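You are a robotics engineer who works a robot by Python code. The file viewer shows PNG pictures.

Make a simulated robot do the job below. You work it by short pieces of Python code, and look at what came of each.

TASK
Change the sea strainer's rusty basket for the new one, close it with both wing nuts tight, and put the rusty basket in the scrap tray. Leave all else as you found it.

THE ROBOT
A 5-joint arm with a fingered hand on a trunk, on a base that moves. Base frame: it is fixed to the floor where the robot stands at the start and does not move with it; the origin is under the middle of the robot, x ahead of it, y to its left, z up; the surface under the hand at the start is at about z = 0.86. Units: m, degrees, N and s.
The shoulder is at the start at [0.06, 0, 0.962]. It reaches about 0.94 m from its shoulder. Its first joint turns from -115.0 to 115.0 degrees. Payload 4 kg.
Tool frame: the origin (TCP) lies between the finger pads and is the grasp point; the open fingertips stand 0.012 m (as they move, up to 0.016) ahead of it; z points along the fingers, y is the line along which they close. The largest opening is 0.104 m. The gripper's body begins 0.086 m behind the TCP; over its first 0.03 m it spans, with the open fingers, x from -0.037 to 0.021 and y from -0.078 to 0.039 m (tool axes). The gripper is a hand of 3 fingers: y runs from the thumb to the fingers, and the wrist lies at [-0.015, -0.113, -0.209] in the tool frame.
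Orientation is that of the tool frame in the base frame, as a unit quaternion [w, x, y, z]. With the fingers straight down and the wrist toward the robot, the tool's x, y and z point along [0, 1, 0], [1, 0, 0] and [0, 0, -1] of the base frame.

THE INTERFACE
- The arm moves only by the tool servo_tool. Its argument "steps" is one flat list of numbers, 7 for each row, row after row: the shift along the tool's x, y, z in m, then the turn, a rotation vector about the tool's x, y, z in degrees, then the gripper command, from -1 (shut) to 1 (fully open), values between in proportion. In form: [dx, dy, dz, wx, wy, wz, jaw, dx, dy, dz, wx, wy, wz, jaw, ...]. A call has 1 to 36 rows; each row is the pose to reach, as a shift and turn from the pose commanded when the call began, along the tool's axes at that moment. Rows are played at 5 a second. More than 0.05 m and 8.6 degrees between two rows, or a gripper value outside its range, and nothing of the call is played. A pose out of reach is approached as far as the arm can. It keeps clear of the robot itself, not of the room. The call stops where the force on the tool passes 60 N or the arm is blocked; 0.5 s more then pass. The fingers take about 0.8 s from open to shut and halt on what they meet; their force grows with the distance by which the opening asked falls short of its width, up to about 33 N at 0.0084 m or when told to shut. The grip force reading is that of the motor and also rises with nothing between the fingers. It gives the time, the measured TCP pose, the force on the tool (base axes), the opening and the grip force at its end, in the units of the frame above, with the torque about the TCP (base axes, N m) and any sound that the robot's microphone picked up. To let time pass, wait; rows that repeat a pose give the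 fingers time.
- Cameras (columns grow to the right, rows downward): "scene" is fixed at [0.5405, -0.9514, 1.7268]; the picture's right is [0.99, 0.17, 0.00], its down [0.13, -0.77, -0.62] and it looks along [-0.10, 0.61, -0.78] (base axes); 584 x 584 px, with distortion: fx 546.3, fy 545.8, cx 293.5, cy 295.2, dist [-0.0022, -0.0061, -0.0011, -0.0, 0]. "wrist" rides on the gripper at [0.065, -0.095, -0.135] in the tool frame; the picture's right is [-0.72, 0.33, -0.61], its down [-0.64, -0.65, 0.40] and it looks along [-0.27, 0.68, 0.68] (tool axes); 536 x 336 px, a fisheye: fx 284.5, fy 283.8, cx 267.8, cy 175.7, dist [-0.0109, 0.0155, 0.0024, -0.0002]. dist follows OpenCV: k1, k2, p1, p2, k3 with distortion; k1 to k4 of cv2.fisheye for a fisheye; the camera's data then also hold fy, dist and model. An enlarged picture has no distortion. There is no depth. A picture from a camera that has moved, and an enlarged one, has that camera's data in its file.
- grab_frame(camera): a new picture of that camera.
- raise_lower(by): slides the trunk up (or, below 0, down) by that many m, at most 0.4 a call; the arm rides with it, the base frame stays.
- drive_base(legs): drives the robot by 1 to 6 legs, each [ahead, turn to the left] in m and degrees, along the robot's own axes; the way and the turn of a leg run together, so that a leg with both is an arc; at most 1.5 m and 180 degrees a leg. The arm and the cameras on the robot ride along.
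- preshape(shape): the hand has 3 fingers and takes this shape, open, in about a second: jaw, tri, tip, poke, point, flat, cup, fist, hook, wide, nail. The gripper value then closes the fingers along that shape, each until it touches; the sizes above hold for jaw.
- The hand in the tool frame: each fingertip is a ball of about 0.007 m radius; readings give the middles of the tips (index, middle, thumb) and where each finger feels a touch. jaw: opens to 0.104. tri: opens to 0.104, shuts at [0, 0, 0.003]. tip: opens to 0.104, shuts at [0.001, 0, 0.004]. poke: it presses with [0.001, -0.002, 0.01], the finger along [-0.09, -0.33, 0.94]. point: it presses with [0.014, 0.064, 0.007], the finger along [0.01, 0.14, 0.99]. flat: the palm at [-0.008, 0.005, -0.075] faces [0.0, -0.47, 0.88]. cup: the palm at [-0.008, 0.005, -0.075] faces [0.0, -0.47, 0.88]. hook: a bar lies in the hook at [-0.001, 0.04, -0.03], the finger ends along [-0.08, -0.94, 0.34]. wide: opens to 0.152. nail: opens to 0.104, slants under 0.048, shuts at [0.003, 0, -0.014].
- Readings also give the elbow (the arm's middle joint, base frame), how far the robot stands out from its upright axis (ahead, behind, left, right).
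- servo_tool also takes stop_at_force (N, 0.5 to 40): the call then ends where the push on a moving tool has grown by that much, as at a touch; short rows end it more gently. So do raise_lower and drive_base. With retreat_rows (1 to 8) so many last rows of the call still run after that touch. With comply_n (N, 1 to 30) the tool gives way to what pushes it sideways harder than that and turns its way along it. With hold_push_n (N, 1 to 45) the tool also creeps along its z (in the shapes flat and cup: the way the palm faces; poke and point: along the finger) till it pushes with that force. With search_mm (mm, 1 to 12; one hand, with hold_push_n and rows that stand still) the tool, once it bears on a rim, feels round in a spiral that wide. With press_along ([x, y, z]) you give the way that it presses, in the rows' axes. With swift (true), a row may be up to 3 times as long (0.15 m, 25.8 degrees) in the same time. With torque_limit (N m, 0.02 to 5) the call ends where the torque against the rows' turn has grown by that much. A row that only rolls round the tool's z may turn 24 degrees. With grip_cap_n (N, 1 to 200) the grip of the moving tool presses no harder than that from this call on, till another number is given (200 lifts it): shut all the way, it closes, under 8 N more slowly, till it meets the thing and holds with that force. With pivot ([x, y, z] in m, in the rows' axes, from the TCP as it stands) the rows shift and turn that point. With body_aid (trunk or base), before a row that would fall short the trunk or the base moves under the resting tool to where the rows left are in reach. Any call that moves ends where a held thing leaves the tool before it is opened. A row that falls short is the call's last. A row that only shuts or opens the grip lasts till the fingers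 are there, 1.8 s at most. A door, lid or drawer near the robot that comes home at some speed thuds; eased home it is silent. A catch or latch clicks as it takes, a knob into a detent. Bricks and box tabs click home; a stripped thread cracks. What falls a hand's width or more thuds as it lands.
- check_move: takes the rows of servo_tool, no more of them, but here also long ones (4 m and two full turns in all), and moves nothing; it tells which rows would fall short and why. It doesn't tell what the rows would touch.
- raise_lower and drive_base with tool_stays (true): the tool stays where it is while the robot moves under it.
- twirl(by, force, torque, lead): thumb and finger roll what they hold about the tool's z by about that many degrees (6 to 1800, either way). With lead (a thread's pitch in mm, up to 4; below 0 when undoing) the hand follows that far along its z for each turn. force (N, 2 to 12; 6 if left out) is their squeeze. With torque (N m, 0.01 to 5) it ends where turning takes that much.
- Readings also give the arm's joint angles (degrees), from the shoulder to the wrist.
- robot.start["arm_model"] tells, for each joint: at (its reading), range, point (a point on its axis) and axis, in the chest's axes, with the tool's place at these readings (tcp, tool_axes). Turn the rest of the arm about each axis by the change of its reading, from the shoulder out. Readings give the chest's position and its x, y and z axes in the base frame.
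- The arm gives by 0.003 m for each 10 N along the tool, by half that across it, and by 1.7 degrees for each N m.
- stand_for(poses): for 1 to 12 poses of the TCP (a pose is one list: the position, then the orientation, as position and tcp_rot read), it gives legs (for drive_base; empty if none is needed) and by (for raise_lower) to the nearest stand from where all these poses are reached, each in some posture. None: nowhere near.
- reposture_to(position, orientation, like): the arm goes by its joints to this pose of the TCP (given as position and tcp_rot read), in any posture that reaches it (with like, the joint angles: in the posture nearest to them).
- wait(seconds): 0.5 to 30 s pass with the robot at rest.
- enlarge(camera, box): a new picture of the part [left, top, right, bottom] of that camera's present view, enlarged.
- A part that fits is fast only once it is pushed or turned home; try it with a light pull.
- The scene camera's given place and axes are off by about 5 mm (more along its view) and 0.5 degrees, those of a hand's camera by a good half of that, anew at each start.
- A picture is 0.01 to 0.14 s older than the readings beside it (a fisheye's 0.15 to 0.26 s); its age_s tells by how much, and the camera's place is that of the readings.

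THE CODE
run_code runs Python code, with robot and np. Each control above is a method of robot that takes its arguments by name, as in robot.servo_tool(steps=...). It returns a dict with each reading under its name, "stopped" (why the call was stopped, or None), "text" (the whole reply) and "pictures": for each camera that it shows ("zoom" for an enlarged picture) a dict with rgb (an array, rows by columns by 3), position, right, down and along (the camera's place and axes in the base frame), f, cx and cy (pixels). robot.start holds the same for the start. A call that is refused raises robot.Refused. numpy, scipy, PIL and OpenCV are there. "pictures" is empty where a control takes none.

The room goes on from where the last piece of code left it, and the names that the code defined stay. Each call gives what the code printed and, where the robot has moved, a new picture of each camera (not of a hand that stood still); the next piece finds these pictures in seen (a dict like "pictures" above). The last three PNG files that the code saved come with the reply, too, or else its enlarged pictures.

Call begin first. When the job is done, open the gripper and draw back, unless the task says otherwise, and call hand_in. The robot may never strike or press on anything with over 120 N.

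Request:
begin()

```text
The code runs in /workdir/runs/start0.
clock: 0.0
position: [0.6846, 0.0036, 1.2025]
tcp_rot: [0.003, 0.71, 0.705, -0.003]
ft_force: [0.8, 0.4, -0.2]
torque: [-0.02, 0.04, -0.04]
grip_width: 0.1033
gripper_force: 0.1
shape: jaw
fingertips: [[0.0058, 0.0579, 0.0034], [-0.0106, 0.0588, 0.0036], [-0.0006, -0.0588, 0.0017]]
joint angles: [1.1, 29.1, 0.0, 38.1, 0.0, 75.8, -0.9]
elbow: [0.2595, -0.0045, 1.2397]
trunk travel left (down, up): [-0.475, 0.515]
robot x, y, heading: [0.0021, 0.0012, 0.0]
stands out: [0.76, 0.286, 0.326, 0.326]
chest position: [0.0002, 0.0005, 0.9631]
chest axes: [[1.0, 0.0, 0.0], [0.0, 1.0, -0.0001], [0.0, 0.0001, 1.0]]
at 0 s; pictures: scene, wrist
```

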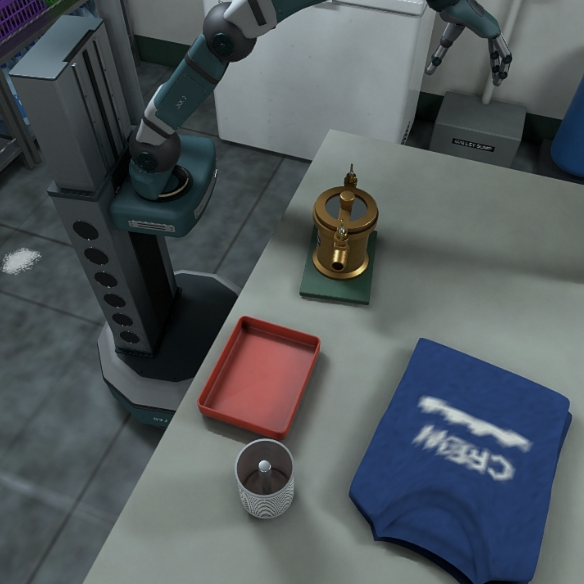

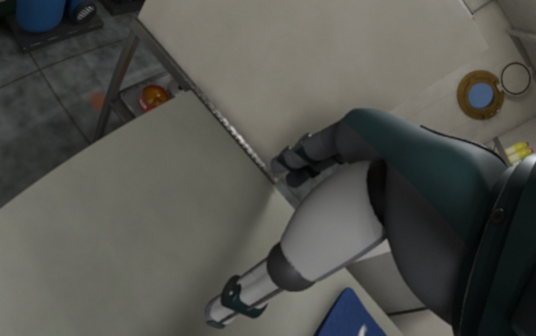

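```python
print(robot.start.keys())
for k,v in robot.start.items():
    if k not in('pictures',): print(k, v)
for k,v in robot.start['pictures'].items(): print(k, {a:b for a,b in v.items() if a!='rgb'})
r=robot.enlarge(camera='scene', box=[280,155,420,310])
from PIL import Image
Image.fromarray(r['pictures']['zoom']['rgb']).save('a.png')
print({a:b for a,b in r['pictures']['zoom'].items() if a!='rgb'})
r2=robot.enlarge(camera='scene', box=[215,425,315,525])
Image.fromarray(r2['pictures']['zoom']['rgb']).save('b.png')
```

```text
dict_keys(['stopped', 'text', 'clock', 'position', 'tcp_rot', 'ft_force', 'torque', 'grip_width', 'gripper_force', 'shape', 'fingertips', 'joint angles', 'elbow', 'trunk travel left (down, up)', 'robot x, y, heading', 'stands out', 'chest position', 'chest axes', 'pictures', 'arm_model'])
stopped None
text clock: 0.0
position: [0.6846, 0.0036, 1.2025]
tcp_rot: [0.003, 0.71, 0.705, -0.003]
ft_force: [0.8, 0.4, -0.2]
torque: [-0.02, 0.04, -0.04]
grip_width: 0.1033
gripper_force: 0.1
shape: jaw
fingertips: [[0.0058, 0.0579, 0.0034], [-0.0106, 0.0588, 0.0036], [-0.0006, -0.0588, 0.0017]]
joint angles: [1.1, 29.1, 0.0, 38.1, 0.0, 75.8, -0.9]
elbow: [0.2595, -0.0045, 1.2397]
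trunk travel left (down, up): [-0.475, 0.515]
robot x, y, heading: [0.0021, 0.0012, 0.0]
stands out: [0.76, 0.286, 0.326, 0.326]
chest position: [0.0002, 0.0005, 0.9631]
chest axes: [[1.0, 0.0, 0.0], [0.0, 1.0, -0.0001], [0.0, 0.0001, 1.0]]
clock 0.0
position [0.6846, 0.0036, 1.2025]
tcp_rot [0.003, 0.71, 0.705, -0.003]
ft_force [0.8, 0.4, -0.2]
torque [-0.02, 0.04, -0.04]
grip_width 0.1033
gripper_force 0.1
shape jaw
fingertips [[0.0058, 0.0579, 0.0034], [-0.0106, 0.0588, 0.0036], [-0.0006, -0.0588, 0.0017]]
joint angles [1.1, 29.1, 0.0, 38.1, 0.0, 75.8, -0.9]
elbow [0.2595, -0.0045, 1.2397]
trunk travel left (down, up) [-0.475, 0.515]
robot x, y, heading [0.0021, 0.0012, 0.0]
stands out [0.76, 0.286, 0.326, 0.326]
chest position [0.0002, 0.0005, 0.9631]
chest axes [[1.0, 0.0, 0.0], [0.0, 1.0, -0.0001], [0.0, 0.0001, 1.0]]
arm_model {'at': [1.07, 29.09, 0.0, 38.13, 0.0, 75.79, -0.87], 'range': [[-112.0, 112.0], [-18.0, 155.0], [0.0, 0.0], [2.0, 147.0], [0.0, 0.0], [-115.0, 115.0], [-172.0, 172.0]], 'point': [[0.06, -0.0001, -0.0999], [0.06, -0.0001, 0.0001], [0.1094, -0.001, 0.089], [0.2576, -0.0038, 0.2785], [0.3477, -0.0055, 0.3569], [0.57, -0.0096, 0.4503], [0.6121, -0.0104, 0.3944]], 'axis': [[0.0, 0.0001, -1.0], [0.0186, 0.9998, 0.0001], [0.0, 0.0, 0.0], [0.0186, 0.9998, 0.0001], [0.0, 0.0, 0.0], [0.0186, 0.9998, 0.0001], [0.6017, -0.0112, -0.7986]], 'slides': [False, False, False, False, False, False, False], 'tcp': [0.6835, 0.0028, 0.2409], 'tool_axes': [[0.0065, 0.9999, -0.0091], [1.0, -0.0065, 0.0], [-0.0001, -0.0091, -1.0]]}
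scene {'position': array([ 0.5405, -0.9514,  1.7268]), 'right': array([0.986 , 0.1666, 0.    ]), 'down': array([ 0.1306, -0.7732, -0.6206]), 'along': array([-0.1034,  0.6119, -0.7842]), 'f': 546.3, 'cx': 293.5, 'cy': 295.2, 'fy': 545.8, 'dist': array([-0.0022, -0.0061, -0.0011, -0.    ,  0.    ]), 'model': 'radial', 'age_s': 0.023}
wrist {'position': array([0.5902, 0.0694, 1.3376]), 'right': array([ 0.3215, -0.7165,  0.6192]), 'down': array([-0.6576, -0.6394, -0.3983]), 'along': array([ 0.6812, -0.2792, -0.6767]), 'f': 284.5, 'cx': 267.8, 'cy': 175.7, 'fy': 283.8, 'dist': array([-0.0109,  0.0155,  0.0024, -0.0002]), 'model': 'fisheye', 'age_s': 0.178}
{'position': array([ 0.5405, -0.9514,  1.7268]), 'right': array([0.986 , 0.1666, 0.    ]), 'down': array([ 0.1306, -0.7732, -0.6206]), 'along': array([-0.1034,  0.6119, -0.7842]), 'f': 2057.6, 'cx': 79.1, 'cy': 528.1, 'age_s': 0.023}
at 0 s; pictures: a.png, b.png
```

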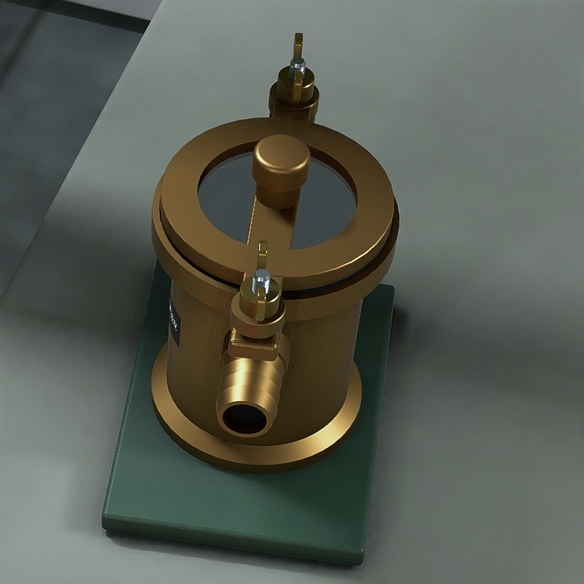

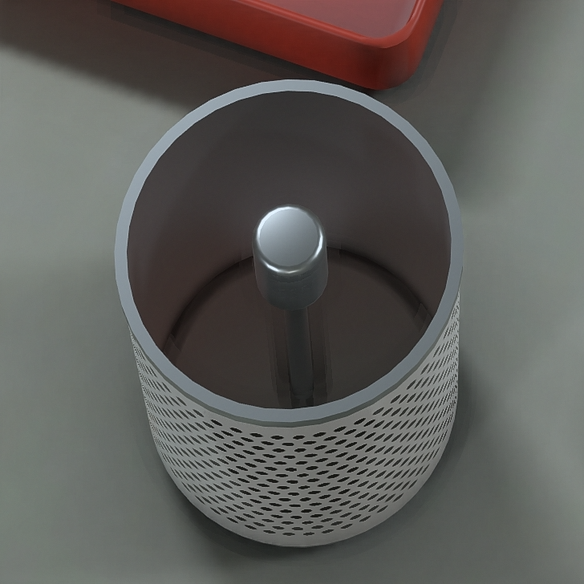

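```python
import cv2
from scipy.spatial.transform import Rotation as Rot
def save(p,name,scale=1):
    im=Image.fromarray(p['rgb'])
    if scale!=1: im=im.resize((int(im.width*scale),int(im.height*scale)),Image.LANCZOS)
    im.save(name)
def ray(p,u,v):
    fy=p.get('fy',p['f'])
    K=np.array([[p['f'],0,p['cx']],[0,fy,p['cy']],[0,0,1.]])
    pt=np.array([[[u,v]]],float)
    if p.get('model')=='fisheye':
        x,y=cv2.fisheye.undistortPoints(pt,K,np.array(p['dist'],float))[0,0]
    elif p.get('model')=='radial':
        x,y=cv2.undistortPoints(pt,K,np.array(p['dist'],float))[0,0]
    else:
        x,y=(u-p['cx'])/p['f'],(v-p['cy'])/fy
    d=np.array(p['along'])+x*np.array(p['right'])+y*np.array(p['down'])
    return np.array(p['position']),d/np.linalg.norm(d)
def atz(p,u,v,z):
    o,d=ray(p,u,v); return o+d*(z-o[2])/d[2]
def proj(p,X):
    d=np.array(X,float)-np.array(p['position'])
    c=np.array([d@p['right'],d@p['down'],d@p['along']])
    fy=p.get('fy',p['f'])
    K=np.array([[p['f'],0,p['cx']],[0,fy,p['cy']],[0,0,1.]])
    if p.get('model')=='fisheye':
        return cv2.fisheye.projectPoints(c.reshape(1,1,3),np.zeros(3),np.zeros(3),K,np.array(p['dist'],float))[0][0,0]
    if p.get('model')=='radial':
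        return cv2.projectPoints(c.reshape(1,1,3),np.zeros(3),np.zeros(3),K,np.array(p['dist'],float))[0][0,0]
    return np.array([p['f']*c[0]/c[2]+p['cx'],fy*c[1]/c[2]+p['cy']])
def tri(rays):
    A=np.zeros((3,3));b=np.zeros(3)
    for o,d in rays:
        M=np.eye(3)-np.outer(d,d);A+=M;b+=M@o
    X=np.linalg.solve(A,b)
    return X,[np.linalg.norm((np.eye(3)-np.outer(d,d))@(X-o)) for o,d in rays]
Z1=r['pictures']['zoom'];Z2=r2['pictures']['zoom']
S0=robot.start['pictures']['scene']
for n,(u,v) in dict(baseL=(103,530),baseR=(363,565),baseRB=(393,290)).items(): print(n,atz(Z1,u,v,0.86))
for z in (0.98,1.0,1.02,1.04):
    print(z,'knob',atz(Z1,281,155,z),'nut near',atz(Z1,262,275,z),'nutfar',atz(Z1,297,63,z), 'lidL',atz(Z1,160,195,z),'lidR',atz(Z1,394,205,z))
for z in (0.86,0.92,.94,.96):
    print(z,'basket',atz(Z2,289,238,z),atz(Z2,115,250,z),atz(Z2,465,250,z),atz(Z2,305,548,z))
for (u,v) in [(243,316),(322,337),(285,438),(197,408)]: print('tray',atz(S0,u,v,0.885))
za=robot.enlarge(camera='scene', box=[317,210,367,275])['pictures']['zoom'];save(za,'a.png')
zb=robot.enlarge(camera='scene', box=[327,158,377,208])['pictures']['zoom'];save(zb,'b.png')
```

```text
baseL [ 0.43907546 -0.2741935   0.86      ]
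baseR [ 0.57863073 -0.27457275  0.86      ]
baseRB [ 0.57932414 -0.0670754   0.86      ]
0.98 knob [ 0.50677608 -0.09699197  0.98      ] nut near [ 0.50693042 -0.18987549  0.98      ] nutfar [ 0.5074426  -0.01857535  0.98      ] lidL [ 0.44681277 -0.1391865   0.98      ] lidR [ 0.56985224 -0.12623676  0.98      ]
1.0 knob [ 0.50767924 -0.11987381  1.        ] nut near [ 0.50782944 -0.21026983  1.        ] nutfar [ 0.50832791 -0.04355727  1.        ] lidL [ 0.4493218  -0.16093834  1.        ] lidR [ 0.56906616 -0.1483354   1.        ]
1.02 knob [ 0.5085824  -0.14275566  1.02      ] nut near [ 0.50872847 -0.23066417  1.02      ] nutfar [ 0.50921322 -0.06853918  1.02      ] lidL [ 0.45183083 -0.18269017  1.02      ] lidR [ 0.56828008 -0.17043404  1.02      ]
1.04 knob [ 0.50948556 -0.1656375   1.04      ] nut near [ 0.50962749 -0.2510585   1.04      ] nutfar [ 0.51009853 -0.09352109  1.04      ] lidL [ 0.45433986 -0.20444201  1.04      ] lidR [ 0.567494   -0.19253268  1.04      ]
0.86 basket [ 0.4387448  -0.63161072  0.86      ] [ 0.39167663 -0.64302533  0.86      ] [ 0.48772074 -0.62679718  0.86      ] [ 0.45945847 -0.7125259   0.86      ]
0.92 basket [ 0.44578831 -0.65374657  0.92      ] [ 0.4019782  -0.66437106  0.92      ] [ 0.49137413 -0.64926623  0.92      ] [ 0.46506817 -0.72906079  0.92      ]
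0.94 basket [ 0.44813614 -0.66112519  0.94      ] [ 0.40541206 -0.6714863   0.94      ] [ 0.49259192 -0.65675591  0.94      ] [ 0.46693807 -0.73457242  0.94      ]
0.96 basket [ 0.45048398 -0.6685038   0.96      ] [ 0.40884592 -0.67860155  0.96      ] [ 0.49380972 -0.66424559  0.96      ] [ 0.46880797 -0.74008405  0.96      ]
tray [ 0.34295888 -0.36055798  0.885     ]
tray [ 0.49804635 -0.38325339  0.885     ]
tray [ 0.4653238  -0.58969258  0.885     ]
tray [ 0.30928071 -0.56168554  0.885     ]
at 0 s; pictures: a.png, b.png
```

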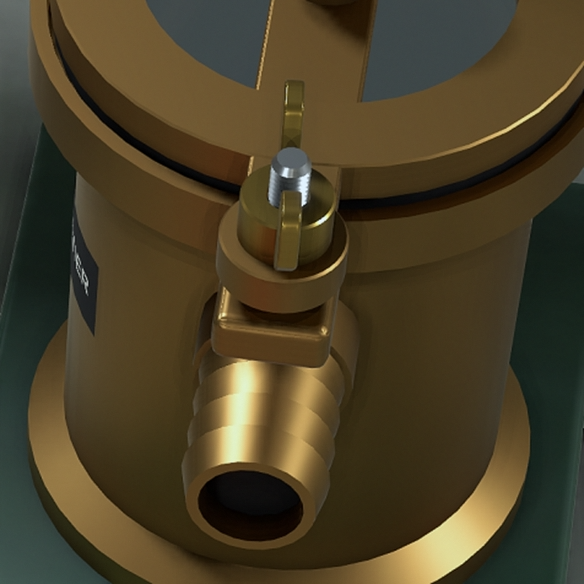

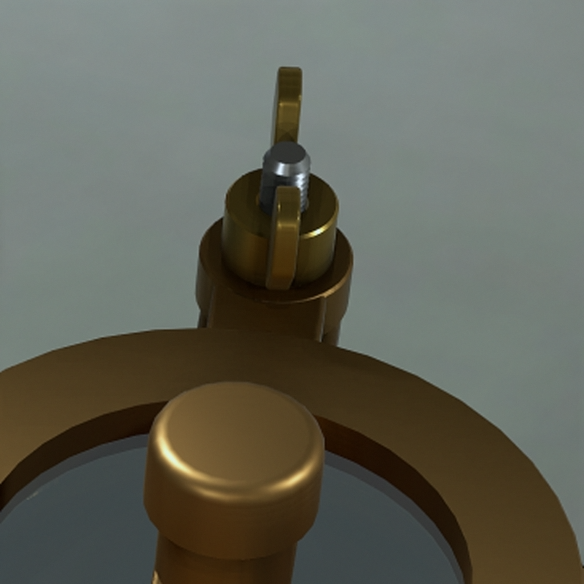

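```python
AM=robot.start['arm_model']
def q2R(q): return Rot.from_quat([q[1],q[2],q[3],q[0]]).as_matrix()
def R2q(R):
    q=Rot.from_matrix(R).as_quat(); return [q[3],q[0],q[1],q[2]]
def fk(j):
    p=np.array(AM['tcp']);R=np.array(AM['tool_axes']).T
    for i in reversed(range(7)):
        a=np.array(AM['axis'][i])
        if np.linalg.norm(a)<.5: continue
        M=Rot.from_rotvec(a/np.linalg.norm(a)*np.radians(j[i]-AM['at'][i])).as_matrix()
        c=np.array(AM['point'][i]); p=c+M@(p-c); R=M@R
    return p,R
from scipy.optimize import least_squares
def res(x):
    p,R=fk([0,x[0],0,x[1],0,x[2],x[3]]); return np.r_[p[0]-0.55,p[2]-0.1,R[:,2]-[0,0,-1]]
s=least_squares(res,[30,40,70,0]);print(s.x,s.cost,fk([0,s.x[0],0,s.x[1],0,s.x[2],s.x[3]]))
for (u,v) in [(330,130),(85,583),(583,183),(200,370)]: print('table',atz(S0,u,v,0.86))
for (u,v) in [(420,338),(350,495),(570,400)]: print('shirt',atz(S0,u,v,0.87))
```

```text
[-2.68591050e+00  1.03790761e+02  4.19060829e+01 -3.61024301e-03] 8.573585471498347e-10 (array([0.55     , 0.0149831, 0.1      ]), array([[-9.77934247e-05,  1.00002112e+00,  8.56584158e-13],
       [ 9.99962530e-01,  9.84491896e-05, -1.17417890e-10],
       [-2.60106643e-07,  4.08483094e-05, -1.00004141e+00]]))
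table [0.42853775 0.29376947 0.86      ]
table [ 0.21974664 -0.84334275  0.86      ]
table [1.05888599 0.18247615 0.86      ]
table [ 0.28692344 -0.47545948  0.86      ]
shirt [ 0.67962071 -0.34470495  0.87      ]
shirt [ 0.57995633 -0.65870919  0.87      ]
shirt [ 0.94020013 -0.43243538  0.87      ]
at 0 s; pictures: none, as the robot has not moved
```

```python
ST={'r':robot.start,'jaw':1.0}
def upd(r):
    ST['r']=r; return r
def cur():
    r=ST['r']; return np.array(r['position']),q2R(r['tcp_rot'])
def sh_xy():
    r=ST['r']; c=np.array(r['chest position']); ax=np.array(r['chest axes'])[0]
    return (c+0.06*ax)[:2]
def azim(p):
    d=np.array(p[:2])-sh_xy(); return np.arctan2(d[1],d[0])-np.arcsin(0.015/np.linalg.norm(d))
def downR(p,pitch=0):
    a=azim(p)
    R=np.array([[-np.sin(a),np.cos(a),0],[np.cos(a),np.sin(a),0],[0,0,-1]]).T
    return R@Rot.from_euler('x',pitch,degrees=True).as_matrix()
def rows_for(poses,jaws,p0=None,R0=None):
    if p0 is None: p0,R0=cur()
    out=[]
    for (p,R),j in zip(poses,jaws):
        out+=list(R0.T@(np.array(p)-p0))+list(np.degrees(Rot.from_matrix(R0.T@R).as_rotvec()))+[j]
    return [float(x) for x in out]
def brief(r):
    print('t',r['clock'],'pos',r['position'],'F',r['ft_force'],'T',r['torque'],'w',r['grip_width'],'gf',r['gripper_force'],'stop',r['stopped'])
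    known=set(robot.start.keys())
    for l in r['text'].split('\n'):
        if l.split(':')[0] not in known: print('   >',l)
def goto(p,jaw=None,step=0.03,pitch=0,pitch0=None,hold=0,quiet=False,**kw):
    if jaw is None: jaw=ST['jaw']
    ST['jaw']=jaw
    p0,R0=cur();p=np.array(p,float)
    if pitch0 is None: pitch0=np.degrees(Rot.from_matrix(downR(p0).T@R0).as_rotvec()[0])
    ang=np.degrees(Rot.from_matrix(R0.T@downR(p,pitch)).magnitude())
    n=int(max(1,np.ceil(np.linalg.norm(p-p0)/step),np.ceil(ang/6)))
    assert n+hold<=36,n
    poses=[(p0+(p-p0)*k/n,downR(p0+(p-p0)*k/n,pitch0+(pitch-pitch0)*k/n)) for k in range(1,n+1)]
    poses+=[poses[-1]]*hold
    r=upd(robot.servo_tool(steps=rows_for(poses,[jaw]*len(poses)),**kw))
    if not quiet: brief(r)
    return r
r=goto([0.47,-0.10,1.13])
print(r['text']); print(r['pictures'].keys())
print(np.degrees(Rot.from_matrix(downR(cur()[0]).T@cur()[1]).as_rotvec()))
```

```text
t 3.0 pos [0.469, -0.1016, 1.1322] F [0.6, -0.1, 0.7] T [0.0, -0.04, 0.01] w 0.1033 gf 0.1 stop None
   > joints allow a turn about the tool's z of: [0.0, 0.0]
clock: 3.0
position: [0.469, -0.1016, 1.1322]
tcp_rot: [0.001, 0.798, 0.603, -0.002]
ft_force: [0.6, -0.1, 0.7]
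torque: [0.0, -0.04, 0.01]
grip_width: 0.1033
gripper_force: 0.1
shape: jaw
fingertips: [[0.0058, 0.0579, 0.0034], [-0.0106, 0.0588, 0.0036], [-0.0006, -0.0588, 0.0017]]
joint angles: [16.0, -14.1, 0.0, 103.5, 0.0, 53.7, -0.3]
elbow: [0.0152, 0.015, 1.3025]
joints allow a turn about the tool's z of: [0.0, 0.0]
trunk travel left (down, up): [-0.475, 0.515]
robot x, y, heading: [0.0021, 0.0012, 0.0]
stands out: [0.541, 0.286, 0.326, 0.326]
chest position: [0.0002, 0.0004, 0.9631]
chest axes: [[1.0, 0.0, 0.0], [0.0, 1.0, 0.0], [0.0, 0.0, 1.0]]
dict_keys([])
[ 0.04628918 -0.25196465 -0.20233378]
at 3 s; pictures: scene, wrist
```

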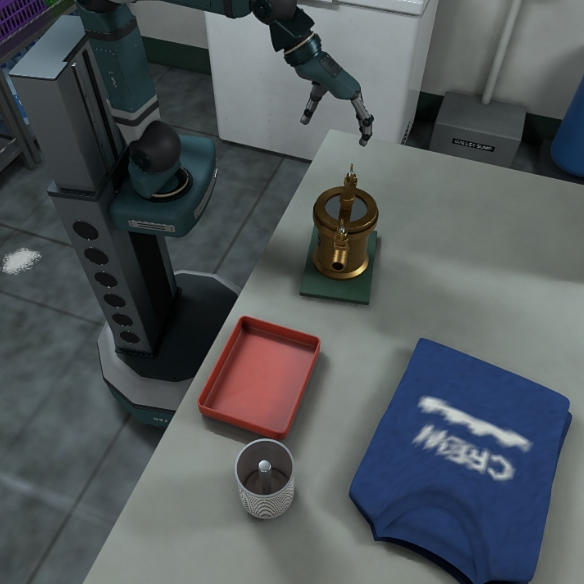

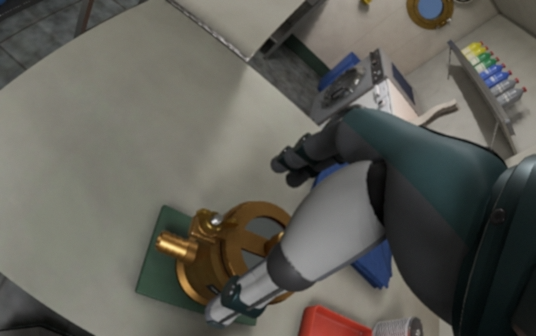

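```python
def ik(r_,dz,pitch=0):
    zt=np.array([-np.sin(np.radians(pitch)),0,-np.cos(np.radians(pitch))])
    def res(x):
        p,R=fk([0,x[0],0,x[1],0,x[2],0]); return np.r_[p[0]-0.06-r_,p[2]-dz,R[:,2]-zt]
    s=least_squares(res,[30,60,50]);return s.x.round(0),round(s.cost,6)
for dz in (0.2,0.05,-0.1,-0.25):
    print(dz,[ik(rr,dz)[0].tolist() for rr in (0.35,0.45,0.55,0.7,0.8)])
r=upd(robot.raise_lower(by=0.15,tool_stays=True));brief(r);print(r['joint angles'],r['chest position'])
r=goto([0.43,-0.06,1.08]);print(r['joint angles'])
W=[]
w=robot.grab_frame(camera='wrist')['pictures']['wrist'];save(w,'a.png',2)
print(proj(w,[0.509,-0.093,1.04]),proj(w,[0.509,-0.251,1.04]))
```

```text
0.2 [[-25.0, 107.0, 61.0], [-9.0, 94.0, 58.0], [9.0, 74.0, 60.0], [49.0, 12.0, 82.0], [53.0, 12.0, 76.0]]
0.05 [[-26.0, 132.0, 37.0], [-8.0, 117.0, 34.0], [9.0, 99.0, 36.0], [36.0, 59.0, 48.0], [63.0, 12.0, 67.0]]
-0.1 [[-12.0, 149.0, 7.0], [4.0, 131.0, 8.0], [18.0, 112.0, 13.0], [41.0, 75.0, 27.0], [69.0, 23.0, 51.0]]
-0.25 [[20.0, 152.0, -29.0], [27.0, 134.0, -19.0], [36.0, 115.0, -8.0], [54.0, 78.0, 11.0], [77.0, 32.0, 34.0]]
t 5.4 pos [0.4695, -0.1014, 1.1307] F [0.3, -0.1, -0.3] T [-0.01, 0.01, -0.01] w 0.1033 gf 0.1 stop None
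   > out of reach, approached as far as the arm can: row 1
[16.0, -14.2, 0.0, 103.7, 0.0, 53.5, -0.2] [0.0002, 0.0005, 0.9631]
t 7.0 pos [0.4523, -0.0831, 1.1086] F [-0.3, -0.6, 0.4] T [-0.03, -0.01, -0.01] w 0.1033 gf 0.1 stop None
   > out of reach, approached as far as the arm can: row 2 (row 2: joint 2 at its end (1 is at the shoulder); short by 0.018 m and 1.0 degrees)
   > joints allow a turn about the tool's z of: [0.0, 0.0]
[14.0, -17.8, 0.0, 110.5, 0.0, 50.3, 0.2]
[234.05576751 200.17046537] [344.63473989 254.77180654]
at 7 s; pictures: scene, wrist, a.png
```

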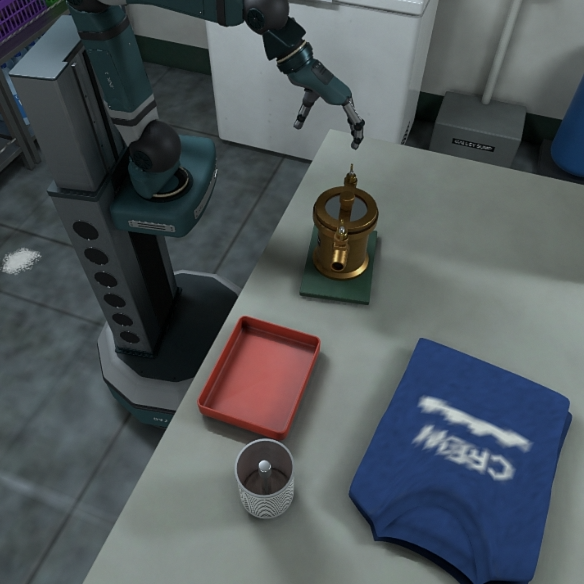

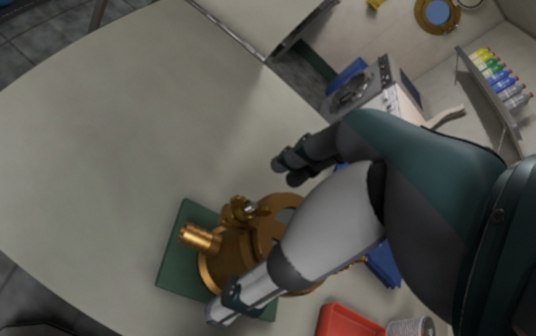

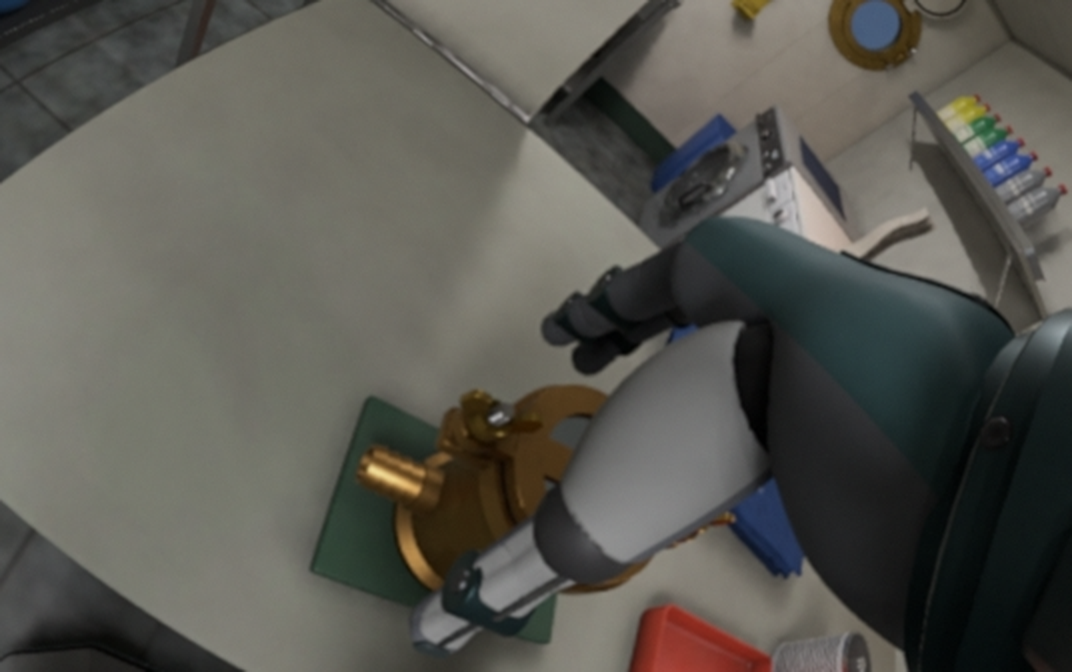

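```python
def box_at(cam,X,half):
    w=robot.grab_frame(camera=cam)['pictures'][cam]
    u,v=proj(w,X); H,Wd=w['rgb'].shape[:2]
    hx=half; hy=half*H/Wd
    u=min(max(u,hx),Wd-hx); v=min(max(v,hy),H-hy)
    return [int(round(u-hx)),int(round(v-hy)),int(round(u+hx)),int(round(v+hy))]
def zoom(cam,X,half,name=None,scale=None):
    z=robot.enlarge(camera=cam,box=box_at(cam,X,half))['pictures']['zoom']
    if name: save(z,name,scale or (1.5 if cam=='wrist' else 1))
    return z
V1=robot.enlarge(camera='wrist',box=[195,175,295,238])['pictures']['zoom'];save(V1,'a.png',2)
print(V1['rgb'].shape)
r=upd(robot.raise_lower(by=0.2));brief(r);print(r['joint angles'],r['chest position'])
r=goto([0.46,-0.05,1.12]);print(r['joint angles'])
r=goto([0.44,-0.045,1.03]);print(r['joint angles'])
V2=zoom('wrist',[0.509,-0.105,1.03],50,'b.png',2)
```

```text
(536, 536, 3)
t 9.9 pos [0.4517, -0.0825, 1.3075] F [0.1, 0.0, -0.1] T [0.01, 0.0, -0.03] w 0.1033 gf 0.1 stop None
[14.0, -17.8, 0.0, 110.5, 0.0, 50.4, 0.2] [0.0001, -0.0004, 1.162]
t 11.8 pos [0.4601, -0.05, 1.122] F [0.4, -0.2, -0.7] T [-0.01, 0.04, 0.01] w 0.1036 gf 0.0 stop None
   > joints allow a turn about the tool's z of: [0.0, 0.0]
[9.3, -10.0, 0.0, 134.8, 0.0, 18.4, 0.0]
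t 13.0 pos [0.4408, -0.0449, 1.0285] F [0.2, 0.2, 0.4] T [0.03, 0.02, 0.02] w 0.1036 gf 0.0 stop None
   > joints allow a turn about the tool's z of: [0.0, 0.0]
[9.1, -1.4, 0.0, 144.9, 0.0, -0.4, 0.1]
at 13 s; pictures: scene, wrist, a.png, b.png
```

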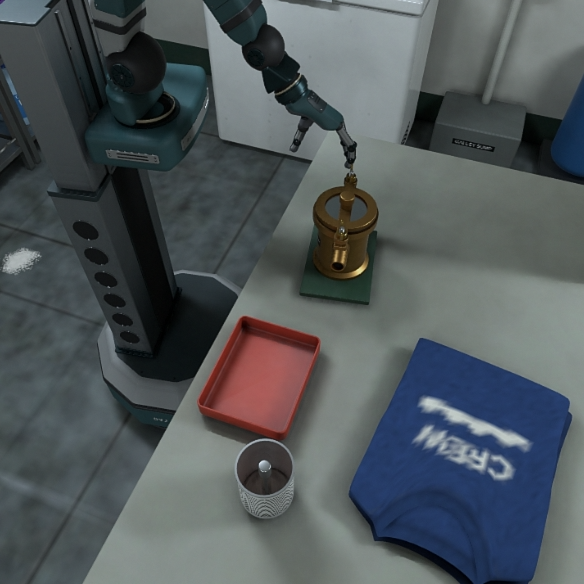

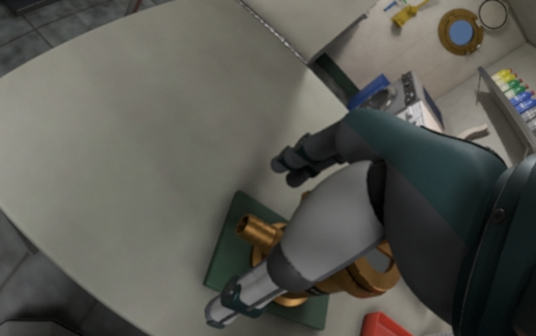

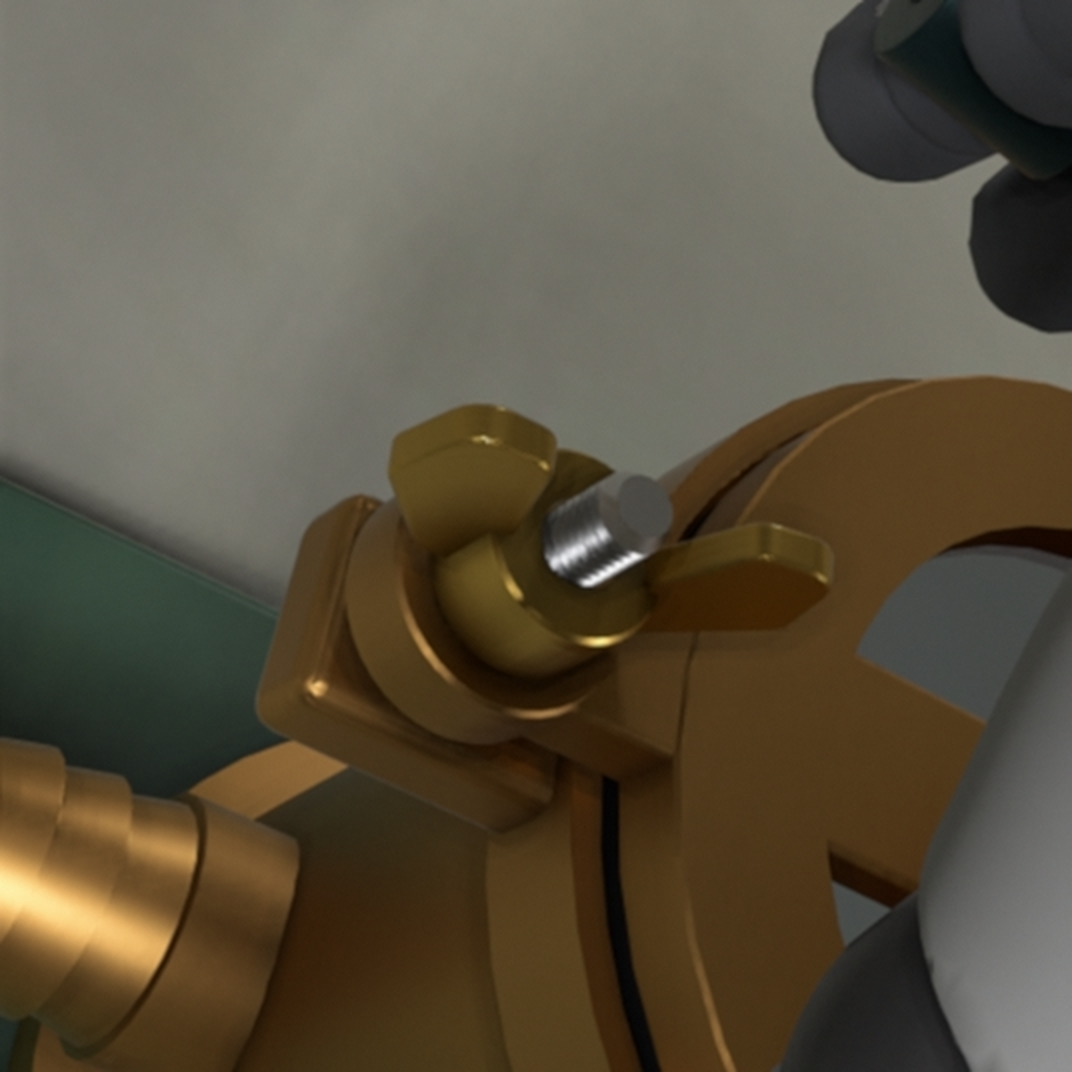

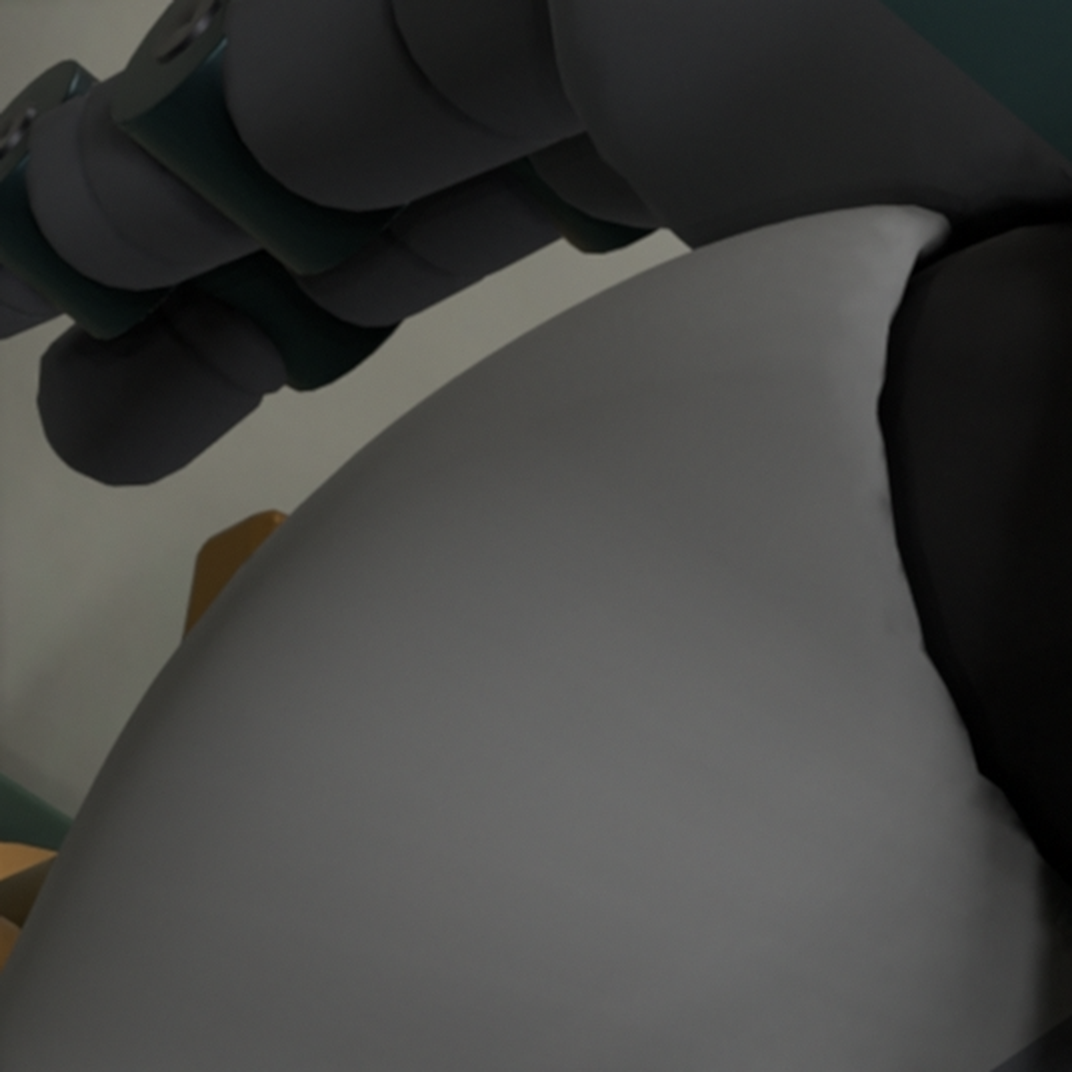

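```python
def sq(cam,X,half,name=None,scale=1.5):
    w=robot.grab_frame(camera=cam)['pictures'][cam]
    u,v=proj(w,X); H,Wd=w['rgb'].shape[:2]
    u=min(max(u,half),Wd-half); v=min(max(v,half),H-half)
    z=robot.enlarge(camera=cam,box=[int(round(u-half)),int(round(v-half)),int(round(u+half)),int(round(v+half))])['pictures']['zoom']
    z['tcp']=cur()
    if name: save(z,name,scale)
    return z
X,e=tri([ray(V1,645/2,506/2),ray(zb,288,152)]);print(X,e)
V1['tcp']=None
r=goto([0.45,-0.06,1.10],quiet=True)
r=goto([0.49,-0.125,1.09])
V3=sq('wrist',X,45,'a.png',2)
r=goto([0.53,-0.14,1.12])
V4=sq('wrist',X,45,'b.png',2)
r=goto([0.46,-0.15,1.085])
V5=sq('wrist',X,45,'c.png',2)
```

```text
[ 0.50924239 -0.10783113  1.05190474] [np.float64(0.0021018804341807877), np.float64(0.002101880434180658)]
t 15.8 pos [0.4907, -0.1226, 1.0885] F [-0.1, -0.3, -0.8] T [0.0, -0.02, -0.01] w 0.1036 gf 0.1 stop None
   > joints allow a turn about the tool's z of: [0.0, 0.0]
t 16.6 pos [0.5294, -0.1412, 1.1209] F [0.3, 0.0, 0.0] T [0.01, 0.0, -0.02] w 0.1036 gf 0.1 stop None
   > joints allow a turn about the tool's z of: [0.0, 0.0]
t 18.4 pos [0.4592, -0.1496, 1.0856] F [-0.8, -0.1, -0.4] T [0.02, -0.01, -0.01] w 0.1036 gf 0.0 stop None
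   > joints allow a turn about the tool's z of: [0.0, 0.0]
at 18 s; pictures: scene, wrist, a.png, b.png, c.png
```

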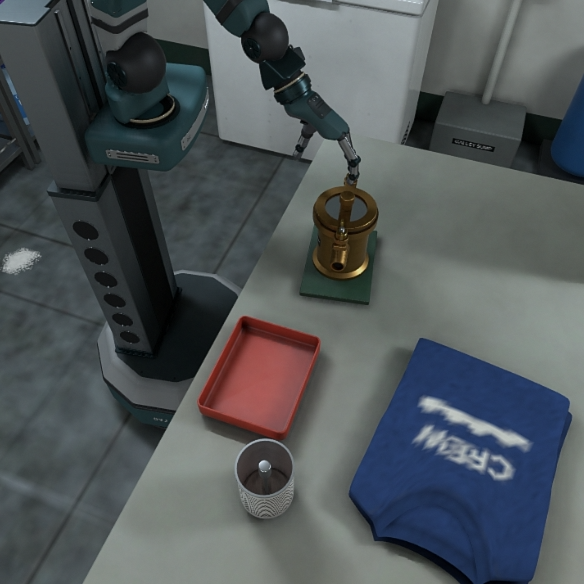

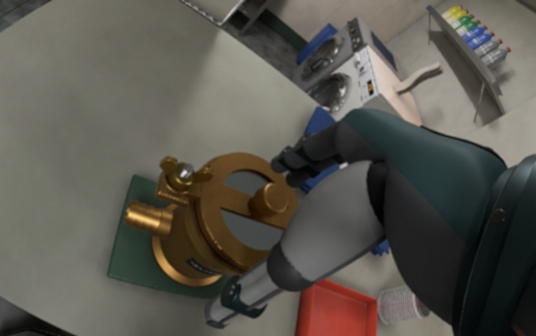

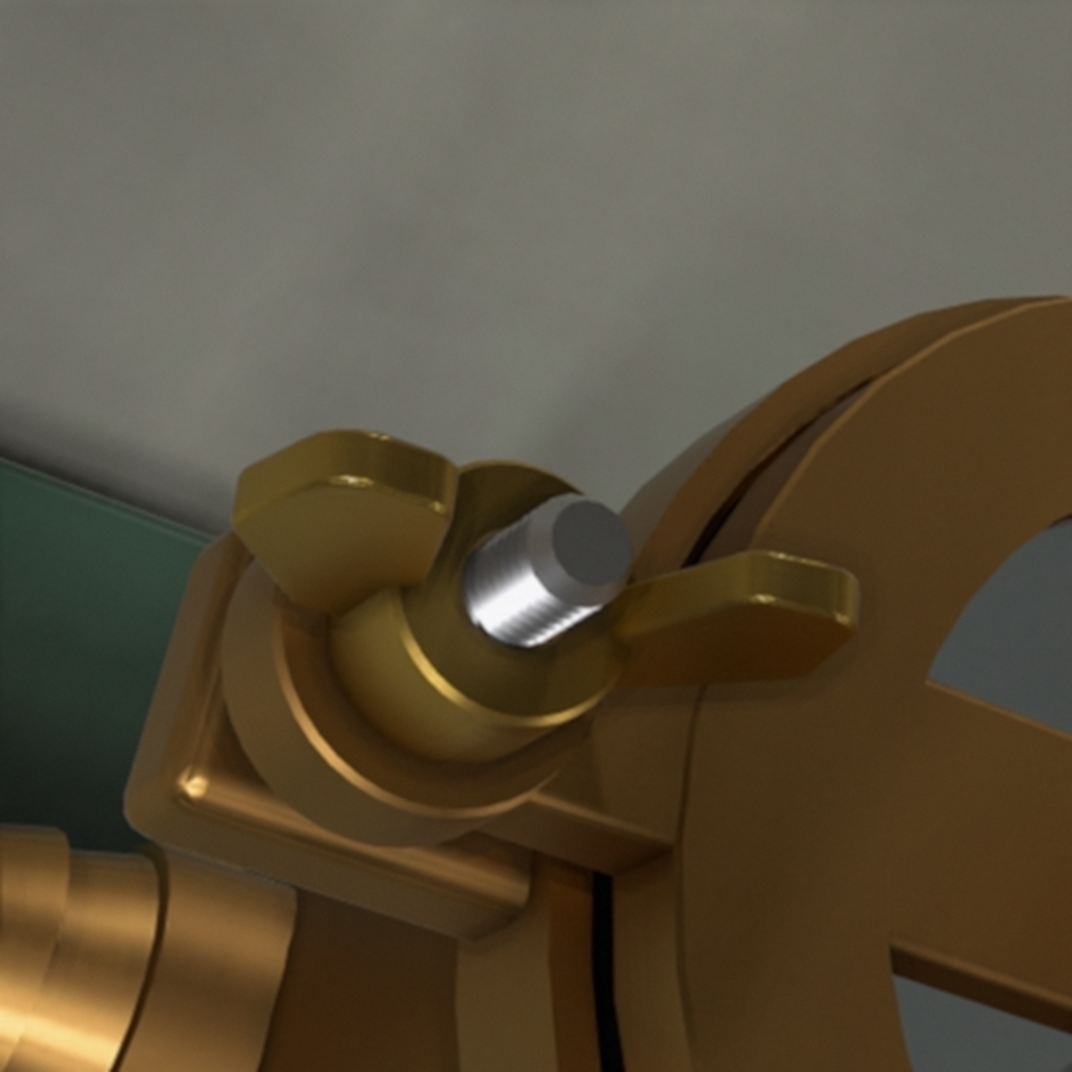

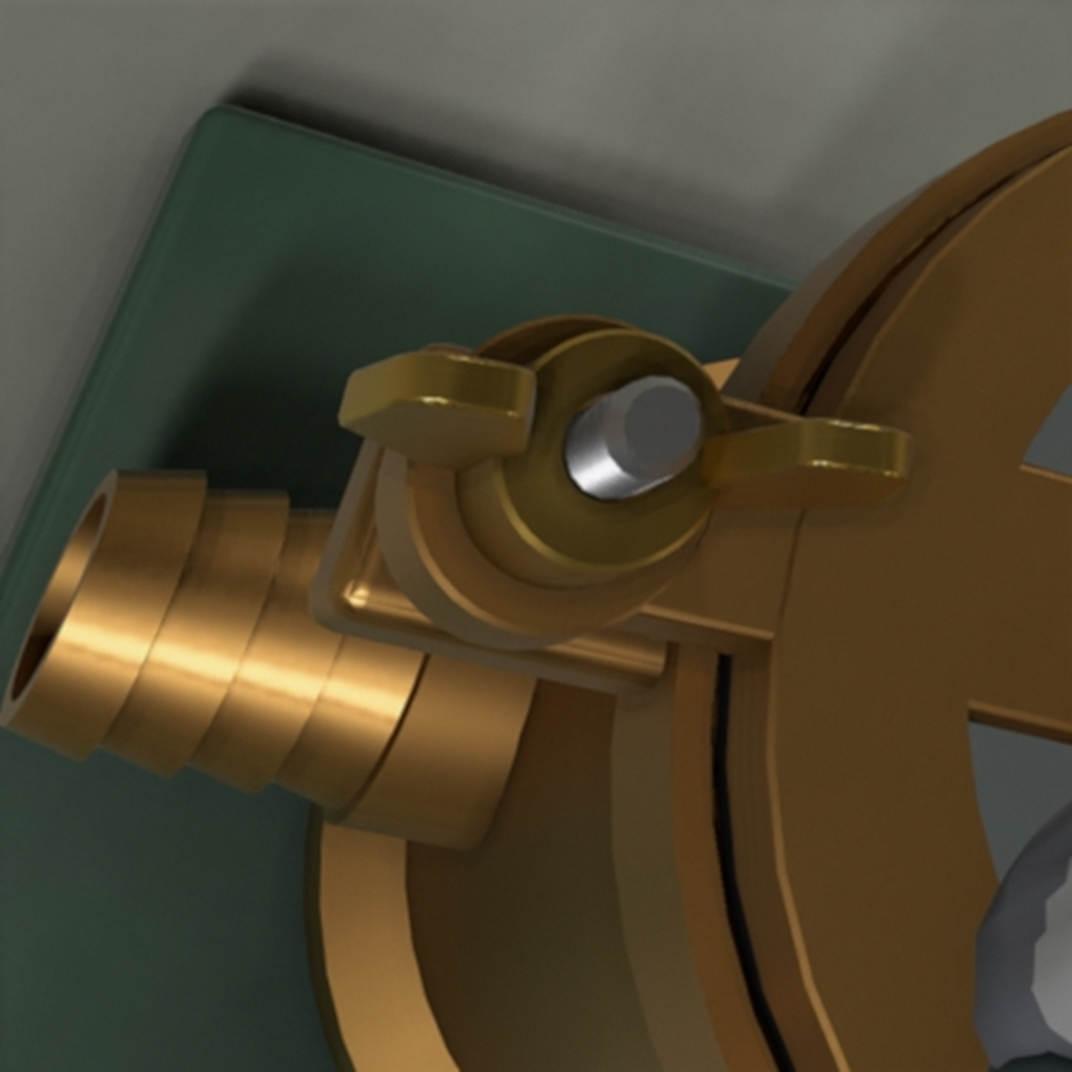

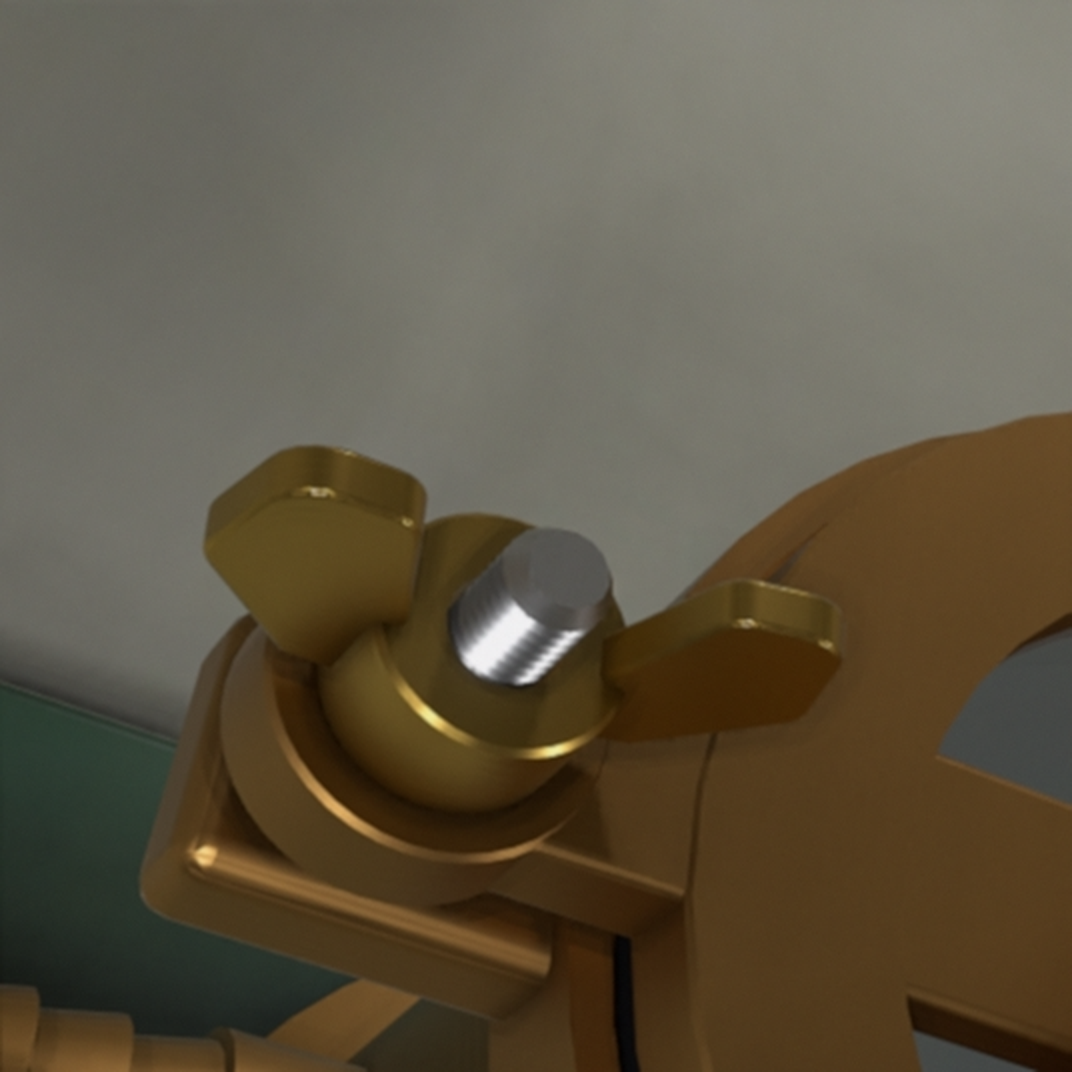

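```python
def px(u,v,s=2): return ((u+.5)/s-.5,(v+.5)/s-.5)
F1={'stud':[(645,506),(590,541),(662,415),(566,566)],
'wL':[(486,440),(350,481),(425,401),(318,492)],
'wR':[(765,562),(765,598),(820,464),(745,623)],
'c1':[(858,657),(930,682),(1020,466),(937,756)],
'c2':[(830,842),(890,943),(968,703),(908,985)],
'ear':[(672,757),(672,843),(773,637),(687,895)],
'lug':[(317,688),(195,787),(355,597),(204,855)]}
for k,v in F1.items():
    X,e=tri([ray(P,*px(*uv)) for P,uv in zip([V1,V3,V4,V5],v)]);print(k,X.round(4),np.round(e,4))
XN=np.array([0.509,-0.264,1.05])
r=goto([0.47,-0.22,1.11],quiet=True)
r=goto([0.47,-0.25,1.09],hold=1)
V6=sq('wrist',XN,45,'a.png',2)
r=goto([0.53,-0.29,1.12],hold=1)
V7=sq('wrist',XN,45,'b.png',2)
r=goto([0.46,-0.31,1.075],hold=1)
V8=sq('wrist',XN,45,'c.png',2)
```

```text
stud [ 0.5167 -0.1152  1.038 ] [0.0009 0.0021 0.0016 0.0025]
wL [ 0.5124 -0.0961  1.0418] [0.0007 0.0019 0.0014 0.0021]
wR [ 0.5159 -0.1282  1.0405] [0.0007 0.002  0.0013 0.0025]
c1 [ 0.5265 -0.1569  1.0169] [0.0005 0.0023 0.0014 0.0024]
c2 [ 0.5045 -0.1564  1.0175] [0.0003 0.0025 0.0014 0.0022]
ear [ 0.5068 -0.1372  1.0157] [0.0005 0.002  0.0013 0.0022]
lug [ 0.5049 -0.1047  1.0012] [0.0007 0.0021 0.0015 0.0023]
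t 20.2 pos [0.4696, -0.2527, 1.0894] F [0.0, 0.3, 0.2] T [0.01, -0.02, -0.03] w 0.1036 gf 0.1 stop None
   > joints allow a turn about the tool's z of: [0.0, 0.0]
t 21.5 pos [0.5297, -0.2886, 1.1192] F [0.3, -0.1, 0.5] T [-0.01, 0.02, 0.05] w 0.1036 gf 0.1 stop None
   > joints allow a turn about the tool's z of: [0.0, 0.0]
t 22.6 pos [0.4598, -0.31, 1.0758] F [-0.2, -0.3, 0.4] T [0.0, -0.03, 0.01] w 0.1036 gf 0.1 stop None
   > joints allow a turn about the tool's z of: [0.0, 0.0]
at 23 s; pictures: scene, wrist, a.png, b.png, c.png
```

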